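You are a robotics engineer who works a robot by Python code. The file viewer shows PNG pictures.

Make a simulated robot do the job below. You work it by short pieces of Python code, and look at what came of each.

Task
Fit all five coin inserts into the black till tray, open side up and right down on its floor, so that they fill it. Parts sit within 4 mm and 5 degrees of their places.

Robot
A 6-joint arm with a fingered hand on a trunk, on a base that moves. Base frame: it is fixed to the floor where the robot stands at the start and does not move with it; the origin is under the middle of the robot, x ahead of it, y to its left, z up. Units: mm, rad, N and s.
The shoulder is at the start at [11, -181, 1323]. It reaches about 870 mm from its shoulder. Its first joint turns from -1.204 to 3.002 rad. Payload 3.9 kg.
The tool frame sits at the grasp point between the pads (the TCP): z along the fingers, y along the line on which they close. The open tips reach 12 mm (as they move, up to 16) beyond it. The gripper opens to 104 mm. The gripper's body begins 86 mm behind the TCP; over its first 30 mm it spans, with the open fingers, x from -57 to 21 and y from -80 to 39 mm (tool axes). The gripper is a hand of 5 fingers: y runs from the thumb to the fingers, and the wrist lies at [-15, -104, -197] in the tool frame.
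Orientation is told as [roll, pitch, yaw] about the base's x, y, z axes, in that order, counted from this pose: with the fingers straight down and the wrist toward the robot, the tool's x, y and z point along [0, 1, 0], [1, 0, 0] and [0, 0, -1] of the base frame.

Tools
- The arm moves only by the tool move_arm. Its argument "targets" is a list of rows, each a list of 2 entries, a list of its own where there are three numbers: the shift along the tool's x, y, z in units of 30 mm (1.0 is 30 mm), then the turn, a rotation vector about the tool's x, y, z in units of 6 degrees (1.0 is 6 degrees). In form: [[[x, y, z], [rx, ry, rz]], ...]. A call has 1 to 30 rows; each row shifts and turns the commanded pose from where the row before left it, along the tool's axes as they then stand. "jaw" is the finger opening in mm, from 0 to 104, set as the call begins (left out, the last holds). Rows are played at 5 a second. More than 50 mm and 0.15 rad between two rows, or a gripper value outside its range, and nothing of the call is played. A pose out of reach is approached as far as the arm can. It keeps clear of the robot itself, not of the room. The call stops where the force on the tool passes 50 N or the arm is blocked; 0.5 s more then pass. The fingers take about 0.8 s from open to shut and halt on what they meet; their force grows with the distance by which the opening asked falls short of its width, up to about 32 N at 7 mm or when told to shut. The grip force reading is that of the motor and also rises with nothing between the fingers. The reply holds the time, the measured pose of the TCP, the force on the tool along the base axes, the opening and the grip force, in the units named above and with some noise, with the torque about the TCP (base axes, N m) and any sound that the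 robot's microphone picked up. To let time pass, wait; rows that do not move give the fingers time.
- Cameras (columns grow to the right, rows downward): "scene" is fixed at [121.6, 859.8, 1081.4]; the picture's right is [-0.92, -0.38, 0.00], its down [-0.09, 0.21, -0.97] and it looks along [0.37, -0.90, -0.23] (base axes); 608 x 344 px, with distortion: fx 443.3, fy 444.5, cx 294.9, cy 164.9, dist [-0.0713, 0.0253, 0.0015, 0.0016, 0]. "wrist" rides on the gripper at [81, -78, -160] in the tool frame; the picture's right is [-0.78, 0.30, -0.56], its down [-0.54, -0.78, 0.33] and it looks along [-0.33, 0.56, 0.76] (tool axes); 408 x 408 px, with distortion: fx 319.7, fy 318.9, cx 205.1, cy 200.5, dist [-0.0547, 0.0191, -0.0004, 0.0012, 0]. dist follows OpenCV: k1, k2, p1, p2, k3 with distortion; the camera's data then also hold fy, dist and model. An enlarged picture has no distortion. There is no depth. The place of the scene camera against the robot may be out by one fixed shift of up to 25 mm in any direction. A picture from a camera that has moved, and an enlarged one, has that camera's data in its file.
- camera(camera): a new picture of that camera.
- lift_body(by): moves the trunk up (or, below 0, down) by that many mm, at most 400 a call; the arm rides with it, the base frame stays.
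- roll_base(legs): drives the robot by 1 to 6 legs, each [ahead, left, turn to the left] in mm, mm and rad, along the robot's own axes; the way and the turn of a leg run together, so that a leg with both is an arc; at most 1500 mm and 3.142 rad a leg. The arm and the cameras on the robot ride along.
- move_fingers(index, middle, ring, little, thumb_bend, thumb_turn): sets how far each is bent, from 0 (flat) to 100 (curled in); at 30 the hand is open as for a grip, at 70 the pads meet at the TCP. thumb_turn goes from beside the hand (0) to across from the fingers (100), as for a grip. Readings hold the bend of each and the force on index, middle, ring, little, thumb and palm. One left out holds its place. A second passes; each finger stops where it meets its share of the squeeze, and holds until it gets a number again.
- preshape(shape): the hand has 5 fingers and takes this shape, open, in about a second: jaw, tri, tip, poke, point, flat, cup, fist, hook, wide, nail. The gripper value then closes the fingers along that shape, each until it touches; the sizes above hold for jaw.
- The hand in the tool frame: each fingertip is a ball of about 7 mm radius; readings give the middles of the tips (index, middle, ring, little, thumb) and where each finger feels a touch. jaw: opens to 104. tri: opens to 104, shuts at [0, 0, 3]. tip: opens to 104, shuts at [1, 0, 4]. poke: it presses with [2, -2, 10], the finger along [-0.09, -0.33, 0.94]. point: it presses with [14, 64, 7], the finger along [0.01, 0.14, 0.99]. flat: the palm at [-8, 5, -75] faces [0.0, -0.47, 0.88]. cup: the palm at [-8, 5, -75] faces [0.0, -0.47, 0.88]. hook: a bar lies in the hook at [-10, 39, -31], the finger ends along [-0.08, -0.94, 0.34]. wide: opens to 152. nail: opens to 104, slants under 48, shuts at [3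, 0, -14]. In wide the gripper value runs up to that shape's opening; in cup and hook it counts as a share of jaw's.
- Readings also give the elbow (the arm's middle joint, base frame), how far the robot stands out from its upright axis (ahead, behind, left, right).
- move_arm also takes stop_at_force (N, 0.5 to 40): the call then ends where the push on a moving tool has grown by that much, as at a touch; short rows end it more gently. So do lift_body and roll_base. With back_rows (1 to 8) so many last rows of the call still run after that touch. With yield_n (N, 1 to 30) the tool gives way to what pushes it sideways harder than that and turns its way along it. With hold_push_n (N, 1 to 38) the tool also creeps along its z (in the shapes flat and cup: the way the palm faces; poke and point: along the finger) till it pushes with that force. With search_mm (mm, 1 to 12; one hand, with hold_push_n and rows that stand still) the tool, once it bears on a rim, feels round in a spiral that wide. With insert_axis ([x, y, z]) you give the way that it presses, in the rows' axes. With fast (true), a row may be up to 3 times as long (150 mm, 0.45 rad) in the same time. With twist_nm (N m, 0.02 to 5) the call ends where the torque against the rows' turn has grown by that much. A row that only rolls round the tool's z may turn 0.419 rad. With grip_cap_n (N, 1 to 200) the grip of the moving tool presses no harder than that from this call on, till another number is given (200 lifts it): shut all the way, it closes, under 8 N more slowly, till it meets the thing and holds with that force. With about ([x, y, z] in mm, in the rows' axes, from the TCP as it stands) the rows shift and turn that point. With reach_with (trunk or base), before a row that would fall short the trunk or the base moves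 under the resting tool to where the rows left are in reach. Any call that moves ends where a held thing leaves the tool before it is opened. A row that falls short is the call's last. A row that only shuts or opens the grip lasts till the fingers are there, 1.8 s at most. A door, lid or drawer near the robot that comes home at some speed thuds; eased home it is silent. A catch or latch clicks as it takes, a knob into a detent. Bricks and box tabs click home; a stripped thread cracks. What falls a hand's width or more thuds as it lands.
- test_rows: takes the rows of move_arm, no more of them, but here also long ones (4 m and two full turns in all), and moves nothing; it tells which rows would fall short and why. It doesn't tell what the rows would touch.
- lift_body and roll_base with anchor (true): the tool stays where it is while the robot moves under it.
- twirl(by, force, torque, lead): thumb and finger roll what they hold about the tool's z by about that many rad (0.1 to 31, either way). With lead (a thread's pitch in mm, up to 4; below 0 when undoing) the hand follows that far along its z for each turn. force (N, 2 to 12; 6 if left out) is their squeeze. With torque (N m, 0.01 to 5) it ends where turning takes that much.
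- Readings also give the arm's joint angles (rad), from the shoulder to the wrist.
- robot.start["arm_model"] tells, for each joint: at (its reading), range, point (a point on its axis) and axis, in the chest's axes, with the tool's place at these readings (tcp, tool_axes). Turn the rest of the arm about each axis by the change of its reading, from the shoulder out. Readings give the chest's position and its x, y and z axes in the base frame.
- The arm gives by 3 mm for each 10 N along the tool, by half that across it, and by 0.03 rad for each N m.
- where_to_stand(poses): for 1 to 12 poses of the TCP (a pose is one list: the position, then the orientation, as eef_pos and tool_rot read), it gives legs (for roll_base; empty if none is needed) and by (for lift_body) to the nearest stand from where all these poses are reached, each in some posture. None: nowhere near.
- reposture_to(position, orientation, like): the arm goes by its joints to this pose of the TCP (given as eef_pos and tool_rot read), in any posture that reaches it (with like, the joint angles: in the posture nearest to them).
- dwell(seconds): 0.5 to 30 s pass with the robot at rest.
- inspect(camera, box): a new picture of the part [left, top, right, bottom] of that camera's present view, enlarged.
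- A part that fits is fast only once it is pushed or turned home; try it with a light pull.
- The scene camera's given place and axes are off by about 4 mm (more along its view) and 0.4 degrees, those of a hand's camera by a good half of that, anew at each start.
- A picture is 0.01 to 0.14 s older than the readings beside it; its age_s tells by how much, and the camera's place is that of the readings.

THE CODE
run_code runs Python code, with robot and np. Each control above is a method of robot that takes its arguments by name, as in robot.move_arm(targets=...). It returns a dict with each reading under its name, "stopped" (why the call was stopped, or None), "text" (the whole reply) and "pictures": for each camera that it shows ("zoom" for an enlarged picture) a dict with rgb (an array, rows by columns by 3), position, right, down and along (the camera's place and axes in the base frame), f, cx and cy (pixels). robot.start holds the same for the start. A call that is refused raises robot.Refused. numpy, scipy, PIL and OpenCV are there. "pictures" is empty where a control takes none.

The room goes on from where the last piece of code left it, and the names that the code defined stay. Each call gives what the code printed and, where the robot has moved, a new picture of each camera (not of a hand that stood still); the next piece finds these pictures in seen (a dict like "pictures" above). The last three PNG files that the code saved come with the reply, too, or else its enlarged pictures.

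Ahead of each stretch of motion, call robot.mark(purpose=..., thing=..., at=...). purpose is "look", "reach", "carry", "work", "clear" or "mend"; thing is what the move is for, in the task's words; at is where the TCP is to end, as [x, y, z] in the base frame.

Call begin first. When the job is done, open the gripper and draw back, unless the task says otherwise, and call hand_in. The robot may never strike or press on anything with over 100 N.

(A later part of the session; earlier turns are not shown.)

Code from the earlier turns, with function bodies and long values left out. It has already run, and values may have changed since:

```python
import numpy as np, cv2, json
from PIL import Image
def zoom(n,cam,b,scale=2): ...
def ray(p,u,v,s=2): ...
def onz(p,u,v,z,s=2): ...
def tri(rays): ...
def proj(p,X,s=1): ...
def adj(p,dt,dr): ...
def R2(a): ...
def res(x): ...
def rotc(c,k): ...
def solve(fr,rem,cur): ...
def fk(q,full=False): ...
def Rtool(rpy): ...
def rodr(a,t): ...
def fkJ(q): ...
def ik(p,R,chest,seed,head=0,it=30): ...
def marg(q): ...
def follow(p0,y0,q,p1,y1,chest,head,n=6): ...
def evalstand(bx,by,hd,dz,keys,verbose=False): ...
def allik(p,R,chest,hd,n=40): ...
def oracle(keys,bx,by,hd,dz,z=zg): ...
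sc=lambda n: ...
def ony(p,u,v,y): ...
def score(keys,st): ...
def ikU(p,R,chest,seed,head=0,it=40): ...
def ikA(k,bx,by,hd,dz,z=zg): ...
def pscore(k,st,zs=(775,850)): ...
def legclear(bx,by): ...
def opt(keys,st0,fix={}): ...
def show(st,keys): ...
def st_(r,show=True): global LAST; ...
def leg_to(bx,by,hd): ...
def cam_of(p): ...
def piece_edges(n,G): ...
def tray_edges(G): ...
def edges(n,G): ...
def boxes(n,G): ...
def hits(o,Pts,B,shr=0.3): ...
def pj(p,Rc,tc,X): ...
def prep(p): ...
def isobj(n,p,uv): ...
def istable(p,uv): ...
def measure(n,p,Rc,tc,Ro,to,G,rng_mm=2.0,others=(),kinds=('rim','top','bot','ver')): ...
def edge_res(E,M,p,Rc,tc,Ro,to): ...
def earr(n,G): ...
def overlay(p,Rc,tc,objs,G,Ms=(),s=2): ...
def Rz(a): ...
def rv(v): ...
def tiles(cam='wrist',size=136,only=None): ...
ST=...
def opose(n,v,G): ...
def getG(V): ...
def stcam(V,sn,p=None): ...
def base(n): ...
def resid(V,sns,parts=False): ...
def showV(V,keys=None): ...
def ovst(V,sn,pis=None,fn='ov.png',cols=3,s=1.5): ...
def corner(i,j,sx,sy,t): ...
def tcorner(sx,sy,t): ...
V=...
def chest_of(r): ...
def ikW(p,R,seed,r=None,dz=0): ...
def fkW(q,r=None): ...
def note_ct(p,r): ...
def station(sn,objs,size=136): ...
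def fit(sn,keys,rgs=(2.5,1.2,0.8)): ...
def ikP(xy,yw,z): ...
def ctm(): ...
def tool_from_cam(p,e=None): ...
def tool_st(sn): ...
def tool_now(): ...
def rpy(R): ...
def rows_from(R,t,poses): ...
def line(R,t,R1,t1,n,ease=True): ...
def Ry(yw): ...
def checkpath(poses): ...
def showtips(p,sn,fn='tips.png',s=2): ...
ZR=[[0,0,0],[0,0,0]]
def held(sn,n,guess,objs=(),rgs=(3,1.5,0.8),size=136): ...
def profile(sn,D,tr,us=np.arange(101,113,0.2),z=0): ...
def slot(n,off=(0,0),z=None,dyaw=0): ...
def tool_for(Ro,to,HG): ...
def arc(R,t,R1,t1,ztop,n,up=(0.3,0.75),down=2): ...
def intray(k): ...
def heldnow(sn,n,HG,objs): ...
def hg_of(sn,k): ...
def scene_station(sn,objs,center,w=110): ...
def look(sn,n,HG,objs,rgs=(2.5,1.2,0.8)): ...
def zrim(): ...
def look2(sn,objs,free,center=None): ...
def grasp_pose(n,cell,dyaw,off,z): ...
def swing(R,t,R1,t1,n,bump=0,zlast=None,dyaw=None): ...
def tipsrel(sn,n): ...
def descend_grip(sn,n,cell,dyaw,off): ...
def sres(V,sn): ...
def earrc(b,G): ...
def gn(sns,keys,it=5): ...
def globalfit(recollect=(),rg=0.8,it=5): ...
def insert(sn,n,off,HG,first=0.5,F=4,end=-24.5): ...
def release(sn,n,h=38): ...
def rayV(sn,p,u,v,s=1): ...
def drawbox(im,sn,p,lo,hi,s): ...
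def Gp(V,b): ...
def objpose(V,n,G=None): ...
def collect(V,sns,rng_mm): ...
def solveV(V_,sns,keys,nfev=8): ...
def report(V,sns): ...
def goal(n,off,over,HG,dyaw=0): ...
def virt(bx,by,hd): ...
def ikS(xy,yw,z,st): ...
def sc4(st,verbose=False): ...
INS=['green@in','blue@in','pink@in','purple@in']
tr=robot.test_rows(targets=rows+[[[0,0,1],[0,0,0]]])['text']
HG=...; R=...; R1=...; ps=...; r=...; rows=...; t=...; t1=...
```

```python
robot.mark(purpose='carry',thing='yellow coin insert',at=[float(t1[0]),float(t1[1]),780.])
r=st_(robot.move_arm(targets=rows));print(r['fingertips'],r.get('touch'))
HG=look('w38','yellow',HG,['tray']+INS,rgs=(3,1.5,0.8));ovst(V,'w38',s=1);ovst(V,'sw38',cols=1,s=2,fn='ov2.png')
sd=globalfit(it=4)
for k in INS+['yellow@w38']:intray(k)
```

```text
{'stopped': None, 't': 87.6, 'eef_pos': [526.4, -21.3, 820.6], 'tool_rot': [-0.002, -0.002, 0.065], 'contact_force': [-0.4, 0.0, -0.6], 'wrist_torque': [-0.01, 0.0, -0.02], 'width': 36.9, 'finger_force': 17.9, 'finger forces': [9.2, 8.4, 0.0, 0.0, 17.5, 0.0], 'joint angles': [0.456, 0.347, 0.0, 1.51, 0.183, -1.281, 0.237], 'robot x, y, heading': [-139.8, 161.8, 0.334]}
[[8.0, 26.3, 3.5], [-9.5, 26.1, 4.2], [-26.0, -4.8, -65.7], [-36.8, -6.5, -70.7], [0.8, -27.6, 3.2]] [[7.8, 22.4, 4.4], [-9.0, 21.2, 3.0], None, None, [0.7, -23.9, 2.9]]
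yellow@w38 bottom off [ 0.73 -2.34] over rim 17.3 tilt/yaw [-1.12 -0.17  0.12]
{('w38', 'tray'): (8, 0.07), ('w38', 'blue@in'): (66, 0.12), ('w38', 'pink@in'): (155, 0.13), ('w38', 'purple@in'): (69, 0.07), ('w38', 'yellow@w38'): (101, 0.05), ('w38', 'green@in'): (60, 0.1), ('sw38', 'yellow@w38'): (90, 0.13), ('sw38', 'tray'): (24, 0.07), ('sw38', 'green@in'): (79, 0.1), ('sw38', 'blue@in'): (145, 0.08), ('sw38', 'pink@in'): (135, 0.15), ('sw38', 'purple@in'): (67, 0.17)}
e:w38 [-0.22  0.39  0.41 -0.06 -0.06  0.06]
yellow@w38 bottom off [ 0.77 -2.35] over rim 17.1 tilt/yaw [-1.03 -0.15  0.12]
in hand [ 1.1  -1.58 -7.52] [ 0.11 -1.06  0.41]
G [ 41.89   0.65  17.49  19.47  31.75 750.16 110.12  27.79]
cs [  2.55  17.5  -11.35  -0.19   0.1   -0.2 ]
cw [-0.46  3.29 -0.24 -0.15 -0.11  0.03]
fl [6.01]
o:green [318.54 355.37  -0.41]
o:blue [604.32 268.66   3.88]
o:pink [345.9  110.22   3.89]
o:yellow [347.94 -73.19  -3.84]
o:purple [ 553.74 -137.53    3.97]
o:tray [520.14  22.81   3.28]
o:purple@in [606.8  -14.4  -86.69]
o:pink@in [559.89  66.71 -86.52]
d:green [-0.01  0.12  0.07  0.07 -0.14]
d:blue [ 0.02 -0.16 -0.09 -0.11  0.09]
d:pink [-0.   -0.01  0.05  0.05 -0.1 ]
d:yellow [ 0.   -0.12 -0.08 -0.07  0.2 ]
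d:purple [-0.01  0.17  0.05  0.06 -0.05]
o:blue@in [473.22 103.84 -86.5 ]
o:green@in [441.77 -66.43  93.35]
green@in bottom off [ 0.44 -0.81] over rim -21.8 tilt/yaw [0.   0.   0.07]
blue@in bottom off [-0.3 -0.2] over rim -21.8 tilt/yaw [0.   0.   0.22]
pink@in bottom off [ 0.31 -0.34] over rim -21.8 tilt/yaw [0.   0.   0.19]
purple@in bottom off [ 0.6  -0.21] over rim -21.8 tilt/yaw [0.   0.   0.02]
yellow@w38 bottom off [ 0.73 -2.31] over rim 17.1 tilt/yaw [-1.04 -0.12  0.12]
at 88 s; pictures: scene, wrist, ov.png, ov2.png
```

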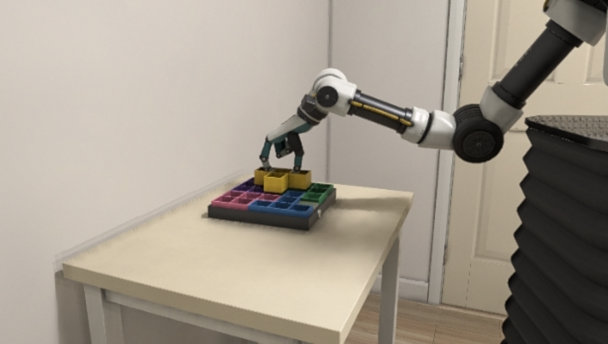

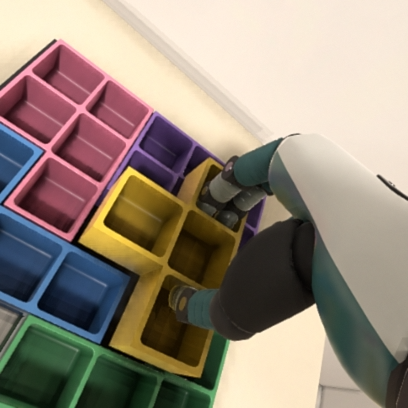

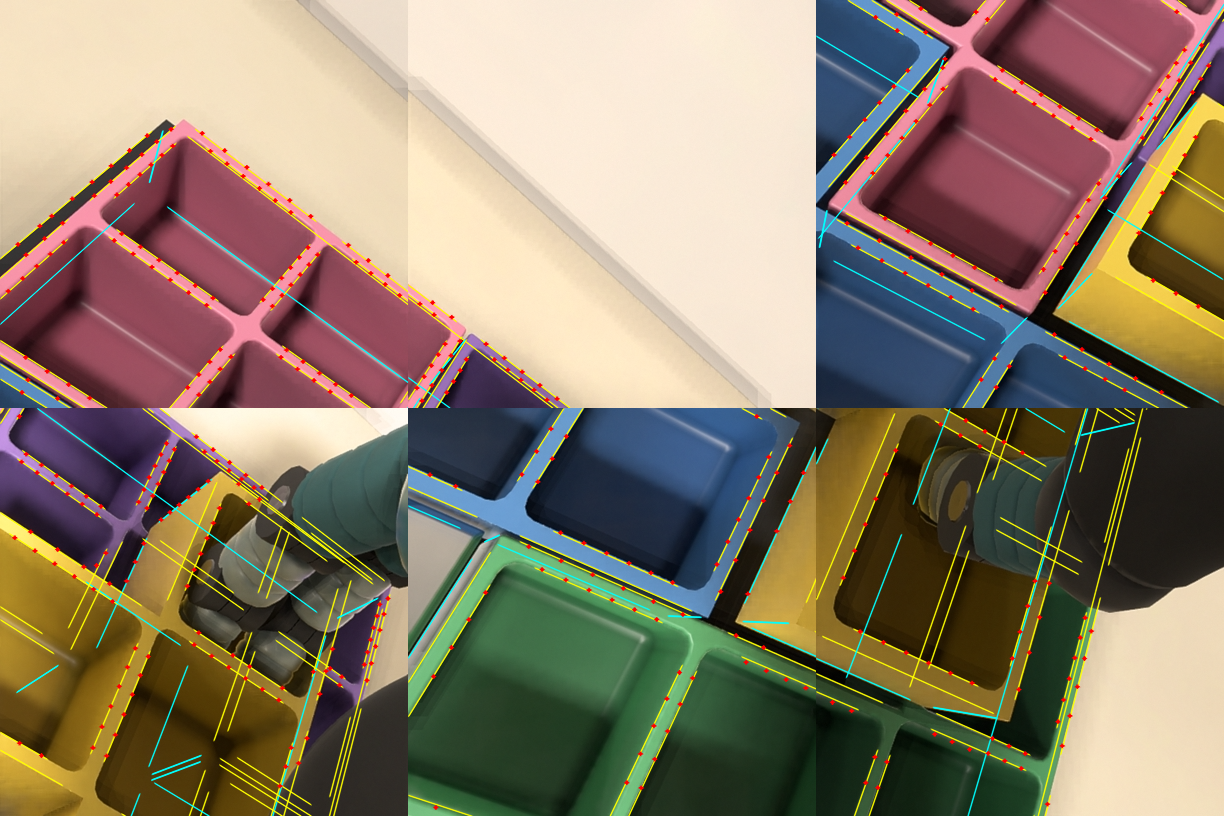

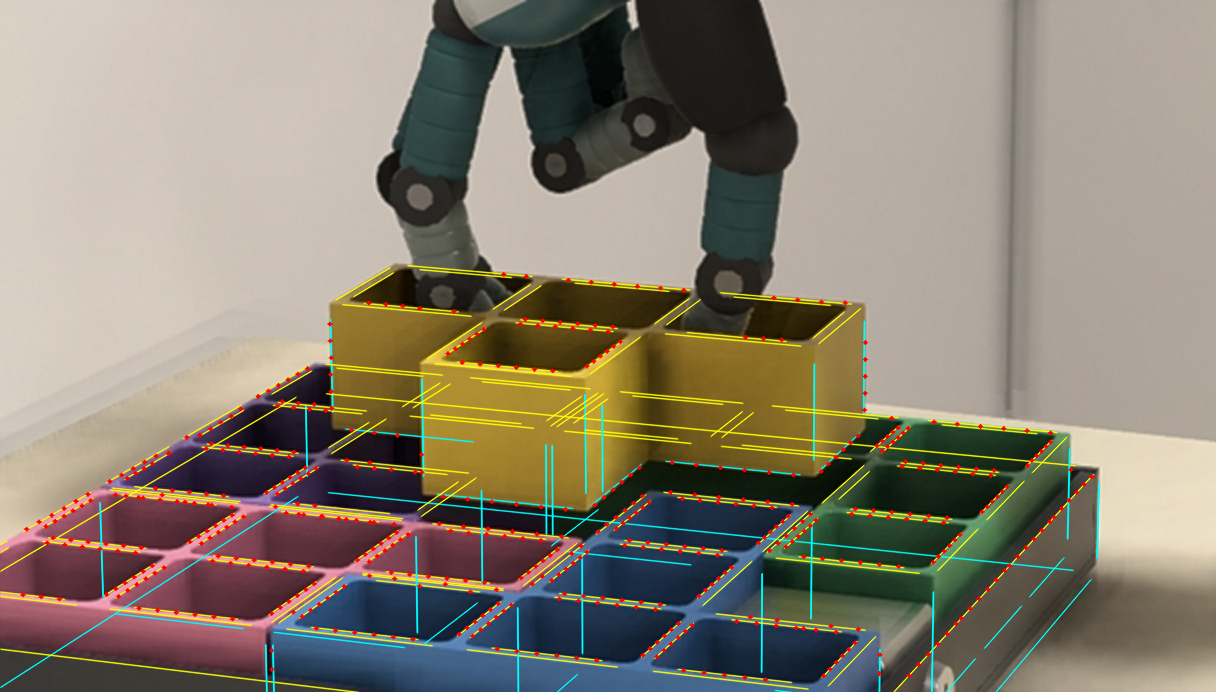

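```python
HG=hg_of('w38','yellow@w38');R,t=tool_st('w38')
R1,t1=goal('yellow',(0.5,-0.5),13.3,HG);print(t1-t)
r=st_(robot.move_arm(targets=rows_from(R,t,line(R,t,R1,t1,2)),stop_at_force=4))
HG=look('w39','yellow',HG,['tray']+INS)
Image.fromarray(ST['sw39']['pics'][0]['rgb']).save('s.png')
```

```text
[-0.26  1.34 -3.77]
{'stopped': None, 't': 88.6, 'eef_pos': [524.6, -19.2, 817.1], 'tool_rot': [0.012, 0.003, 0.068], 'contact_force': [0.0, 0.2, -0.9], 'wrist_torque': [-0.02, -0.01, -0.03], 'width': 36.9, 'finger_force': 18.3, 'finger forces': [9.3, 8.5, 0.0, 0.0, 17.6, 0.0], 'joint angles': [0.456, 0.347, 0.0, 1.501, 0.197, -1.278, 0.239], 'robot x, y, heading': [-139.8, 161.8, 0.334]}
yellow@w39 bottom off [ 0.7  -0.04] over rim 14.2 tilt/yaw [-0.41  0.2   0.18]
{('w39', 'tray'): (9, 0.07), ('w39', 'blue@in'): (68, 0.07), ('w39', 'pink@in'): (161, 0.11), ('w39', 'purple@in'): (69, 0.06), ('w39', 'yellow@w39'): (93, 0.03), ('w39', 'green@in'): (60, 0.09), ('sw39', 'yellow@w39'): (96, 0.11), ('sw39', 'tray'): (25, 0.03), ('sw39', 'green@in'): (84, 0.13), ('sw39', 'blue@in'): (152, 0.05), ('sw39', 'pink@in'): (133, 0.12), ('sw39', 'purple@in'): (67, 0.15)}
e:w39 [ 0.11  0.37  0.2   0.03 -0.05  0.06]
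yellow@w39 bottom off [ 0.7 -0. ] over rim 14.0 tilt/yaw [-0.27  0.23  0.18]
in hand [ 1.01 -1.5  -7.3 ] [ 0.11 -1.03  0.39]
at 89 s; pictures: scene, wrist, s.png
```

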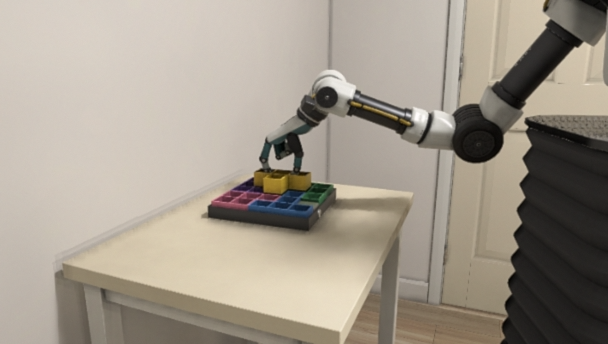

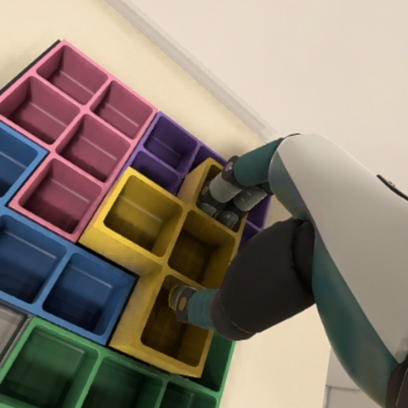

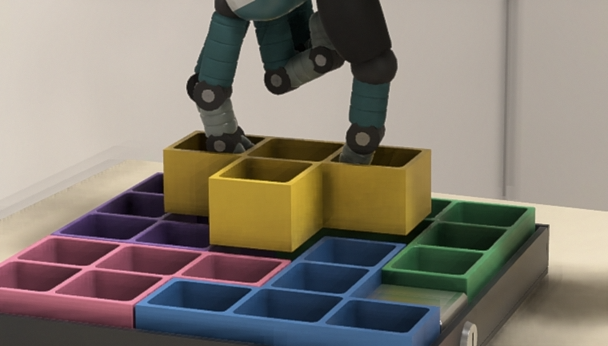

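```python
R,t=tool_st('w39');d=np.r_[R2(V['o:tray'][2])@[-0.2,-0.25],0]
ps=[(R,t+d+[0,0,-z]) for z in(3,6,10,15,20,25,30,34,38.5)]
r=st_(robot.move_arm(targets=rows_from(R,t,ps),stop_at_force=4))
HG=look('w40','yellow',HG,['tray']+INS)
Image.fromarray(ST['sw40']['pics'][0]['rgb']).save('s.png')
```

```text
{'stopped': None, 't': 90.8, 'eef_pos': [524.2, -19.2, 779.8], 'tool_rot': [0.013, 0.0, 0.068], 'contact_force': [0.9, 0.0, 2.8], 'wrist_torque': [0.03, -0.02, -0.02], 'width': 36.4, 'finger_force': 18.1, 'finger forces': [9.9, 8.9, 0.0, 0.1, 17.7, 0.0], 'joint angles': [0.431, 0.325, 0.0, 1.419, 0.178, -1.169, 0.23], 'robot x, y, heading': [-139.8, 161.8, 0.334]}
yellow@w40 bottom off [0.25 0.12] over rim -21.9 tilt/yaw [-0.06  0.04  0.17]
{('w40', 'tray'): (9, 0.19), ('w40', 'blue@in'): (71, 0.06), ('w40', 'pink@in'): (157, 0.08), ('w40', 'purple@in'): (82, 0.11), ('w40', 'yellow@w40'): (85, 0.07), ('w40', 'green@in'): (66, 0.14), ('sw40', 'yellow@w40'): (52, 0.17), ('sw40', 'tray'): (30, 0.03), ('sw40', 'green@in'): (102, 0.43), ('sw40', 'blue@in'): (147, 0.15), ('sw40', 'pink@in'): (135, 0.12), ('sw40', 'purple@in'): (104, 0.14)}
e:w40 [ 0.58 -0.17  0.14  0.   -0.08  0.12]
yellow@w40 bottom off [0.46 0.31] over rim -22.3 tilt/yaw [ 0.49 -0.14  0.4 ]
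in hand [ 0.78 -1.47 -7.34] [-0.22 -0.2   0.23]
at 91 s; pictures: scene, wrist, s.png
```

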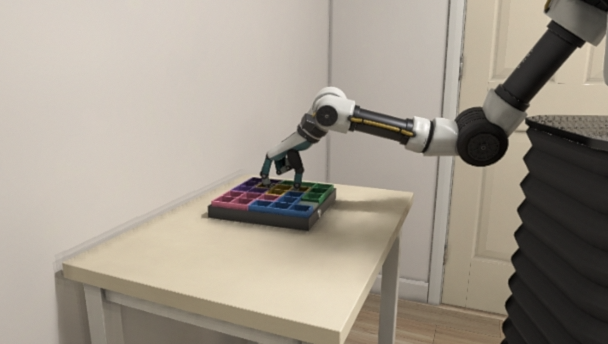

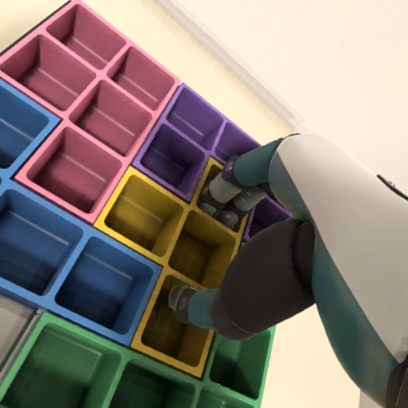

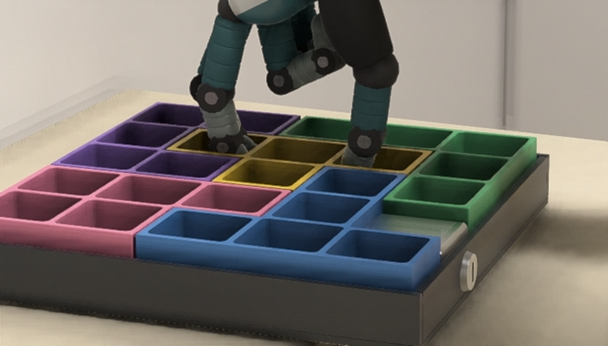

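```python
R,t=tool_st('w40');tend=t+[-60,0,130]
robot.mark(purpose='clear',thing='yellow coin insert',at=[float(v) for v in tend])
ps=[(R,t),(R,t+[0,0,8]),(R,t+[0,0,22]),(R,t+[0,0,42]),(R,t+[-6,0,66]),(R,t+[-20,0,92]),(R,t+[-42,0,116]),(R,tend)];checkpath(ps)
r=st_(robot.move_arm(targets=rows_from(R,t,ps),jaw=58));print(r['fingertips'])
V['o:yellow@in']=V['o:yellow@w40'][:3].copy();ALL=INS+['yellow@in']
look2('w41',ALL+['tray'],ALL,[520,20,780])
# free height and tilt of each insert
G=getG(V);F=[]
for k in ALL:
    Ro,to=objpose(V,k);n=base(k)+'@fin';V['o:'+n]=np.r_[V['o:'+k],to[2],0,0];F.append(n)
for sn in('w41','sw41'):ST[sn]['objs']=F+['tray']
collect(V,['w41','sw41'],1.0);gn(['w41','sw41'],['o:'+n for n in F]+['e:w41'],6);report(V,['w41','sw41'])
for n in F:intray(n)
zoom('fin_w','wrist',[0,60,330,390]);zoom('fin_s','scene',[200,165,345,247])
```

```text
margin 0.41 sv 72 maxstep 0.13 [ 0.38  0.46  1.91  0.29 -1.6   0.37]
{'stopped': None, 't': 93.6, 'eef_pos': [462.2, -20.0, 906.4], 'tool_rot': [0.01, 0.001, 0.066], 'contact_force': [0.9, 0.4, -0.5], 'wrist_torque': [0.01, -0.02, -0.01], 'width': 58.6, 'finger_force': 0.0, 'finger forces': [0.0, 0.0, 0.1, 0.0, 0.0, 0.1], 'joint angles': [0.365, 0.456, 0.0, 1.93, 0.283, -1.6, 0.372], 'robot x, y, heading': [-139.8, 161.8, 0.334]}
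[[7.5, 35.3, 4.3], [-9.1, 35.7, 4.5], [-25.4, -7.0, -55.3], [-35.7, -8.3, -62.2], [-0.4, -36.6, 2.7]]
{('w41', 'blue@in'): (115, 0.02), ('w41', 'pink@in'): (158, 0.08), ('w41', 'tray'): (39, 0.15), ('w41', 'purple@in'): (110, 0.04), ('w41', 'green@in'): (133, 0.06), ('w41', 'yellow@in'): (119, 0.03), ('sw41', 'green@in'): (122, 0.11), ('sw41', 'blue@in'): (142, 0.08), ('sw41', 'pink@in'): (150, 0.14), ('sw41', 'purple@in'): (111, 0.18), ('sw41', 'yellow@in'): (90, 0.09), ('sw41', 'tray'): (37, 0.09)}
o:purple@in [606.81 -14.32 -86.57]
o:pink@in [559.75  66.89 -86.56]
o:blue@in [473.08 103.84 -86.72]
o:green@in [441.05 -66.4   93.42]
o:yellow@in [522.33 -18.9  -86.59]
e:w41 [ 0.32 -0.02 -0.04  0.03 -0.06 -0.05]
green@in bottom off [-0.27 -0.74] over rim -21.8 tilt/yaw [0.   0.   0.13]
blue@in bottom off [-0.44 -0.19] over rim -21.8 tilt/yaw [ 0.  0. -0.]
pink@in bottom off [ 0.18 -0.15] over rim -21.8 tilt/yaw [0.   0.   0.16]
purple@in bottom off [ 0.62 -0.14] over rim -21.8 tilt/yaw [0.   0.   0.15]
yellow@in bottom off [-0.2   0.13] over rim -21.8 tilt/yaw [0.   0.   0.12]
{('w41', 'blue@fin'): (115, 0.02), ('w41', 'pink@fin'): (158, 0.08), ('w41', 'tray'): (39, 0.17), ('w41', 'purple@fin'): (110, 0.05), ('w41', 'green@fin'): (131, 0.05), ('w41', 'yellow@fin'): (119, 0.04), ('sw41', 'green@fin'): (122, 0.08), ('sw41', 'blue@fin'): (141, 0.07), ('sw41', 'pink@fin'): (150, 0.13), ('sw41', 'purple@fin'): (111, 0.13), ('sw41', 'yellow@fin'): (90, 0.11), ('sw41', 'tray'): (37, 0.09)}
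green@fin bottom off [-0.17 -0.75] over rim -21.9 tilt/yaw [ 0.05 -0.1   0.16]
blue@fin bottom off [-0.47 -0.18] over rim -21.8 tilt/yaw [0.06 0.03 0.03]
pink@fin bottom off [ 0.16 -0.04] over rim -21.8 tilt/yaw [0.2  0.02 0.22]
purple@fin bottom off [ 0.5 -0. ] over rim -21.8 tilt/yaw [0.11 0.12 0.21]
yellow@fin bottom off [-0.08  0.19] over rim -21.9 tilt/yaw [ 0.17 -0.03  0.2 ]
fin_w (408, 408, 3) 381.9 254.7 172.9
fin_s (346, 608, 3) 1850.0 398.5 0.8
at 94 s; pictures: scene, wrist, z_fin_w.png, z_fin_s.png
```

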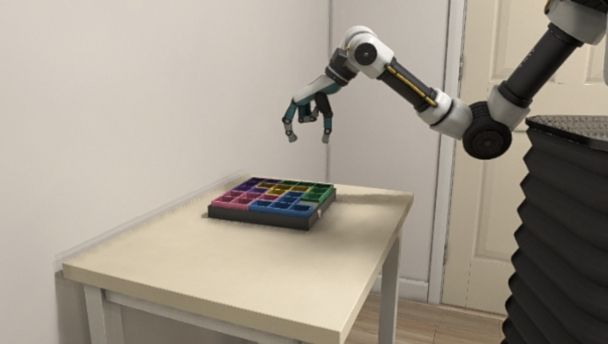

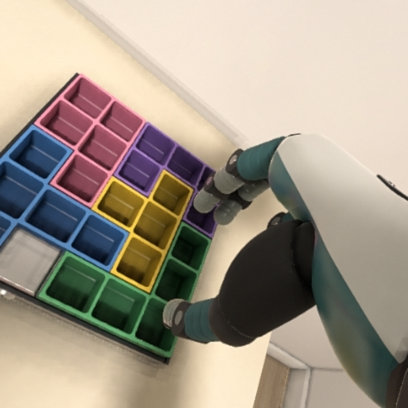

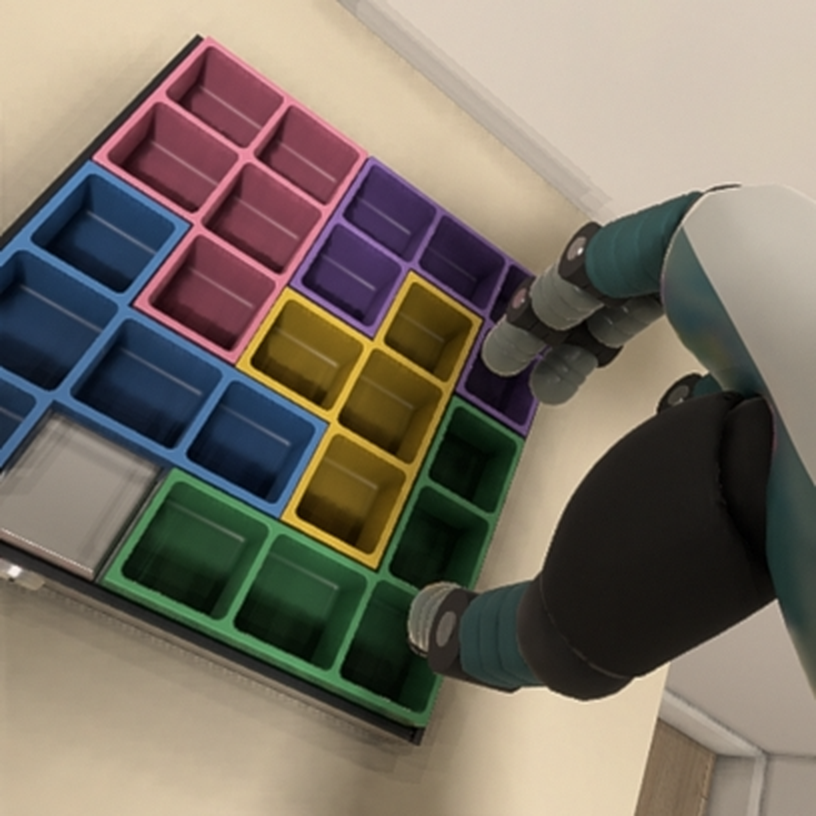

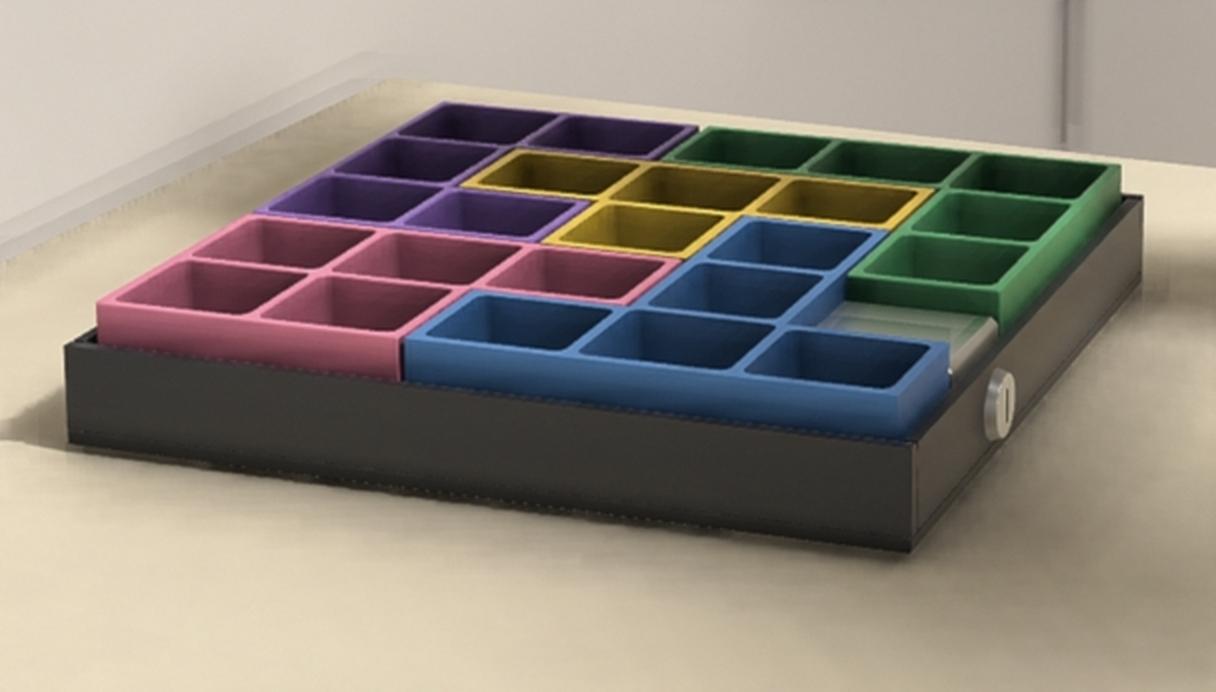

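Request:
hand_in()

```text
Handed in.
```

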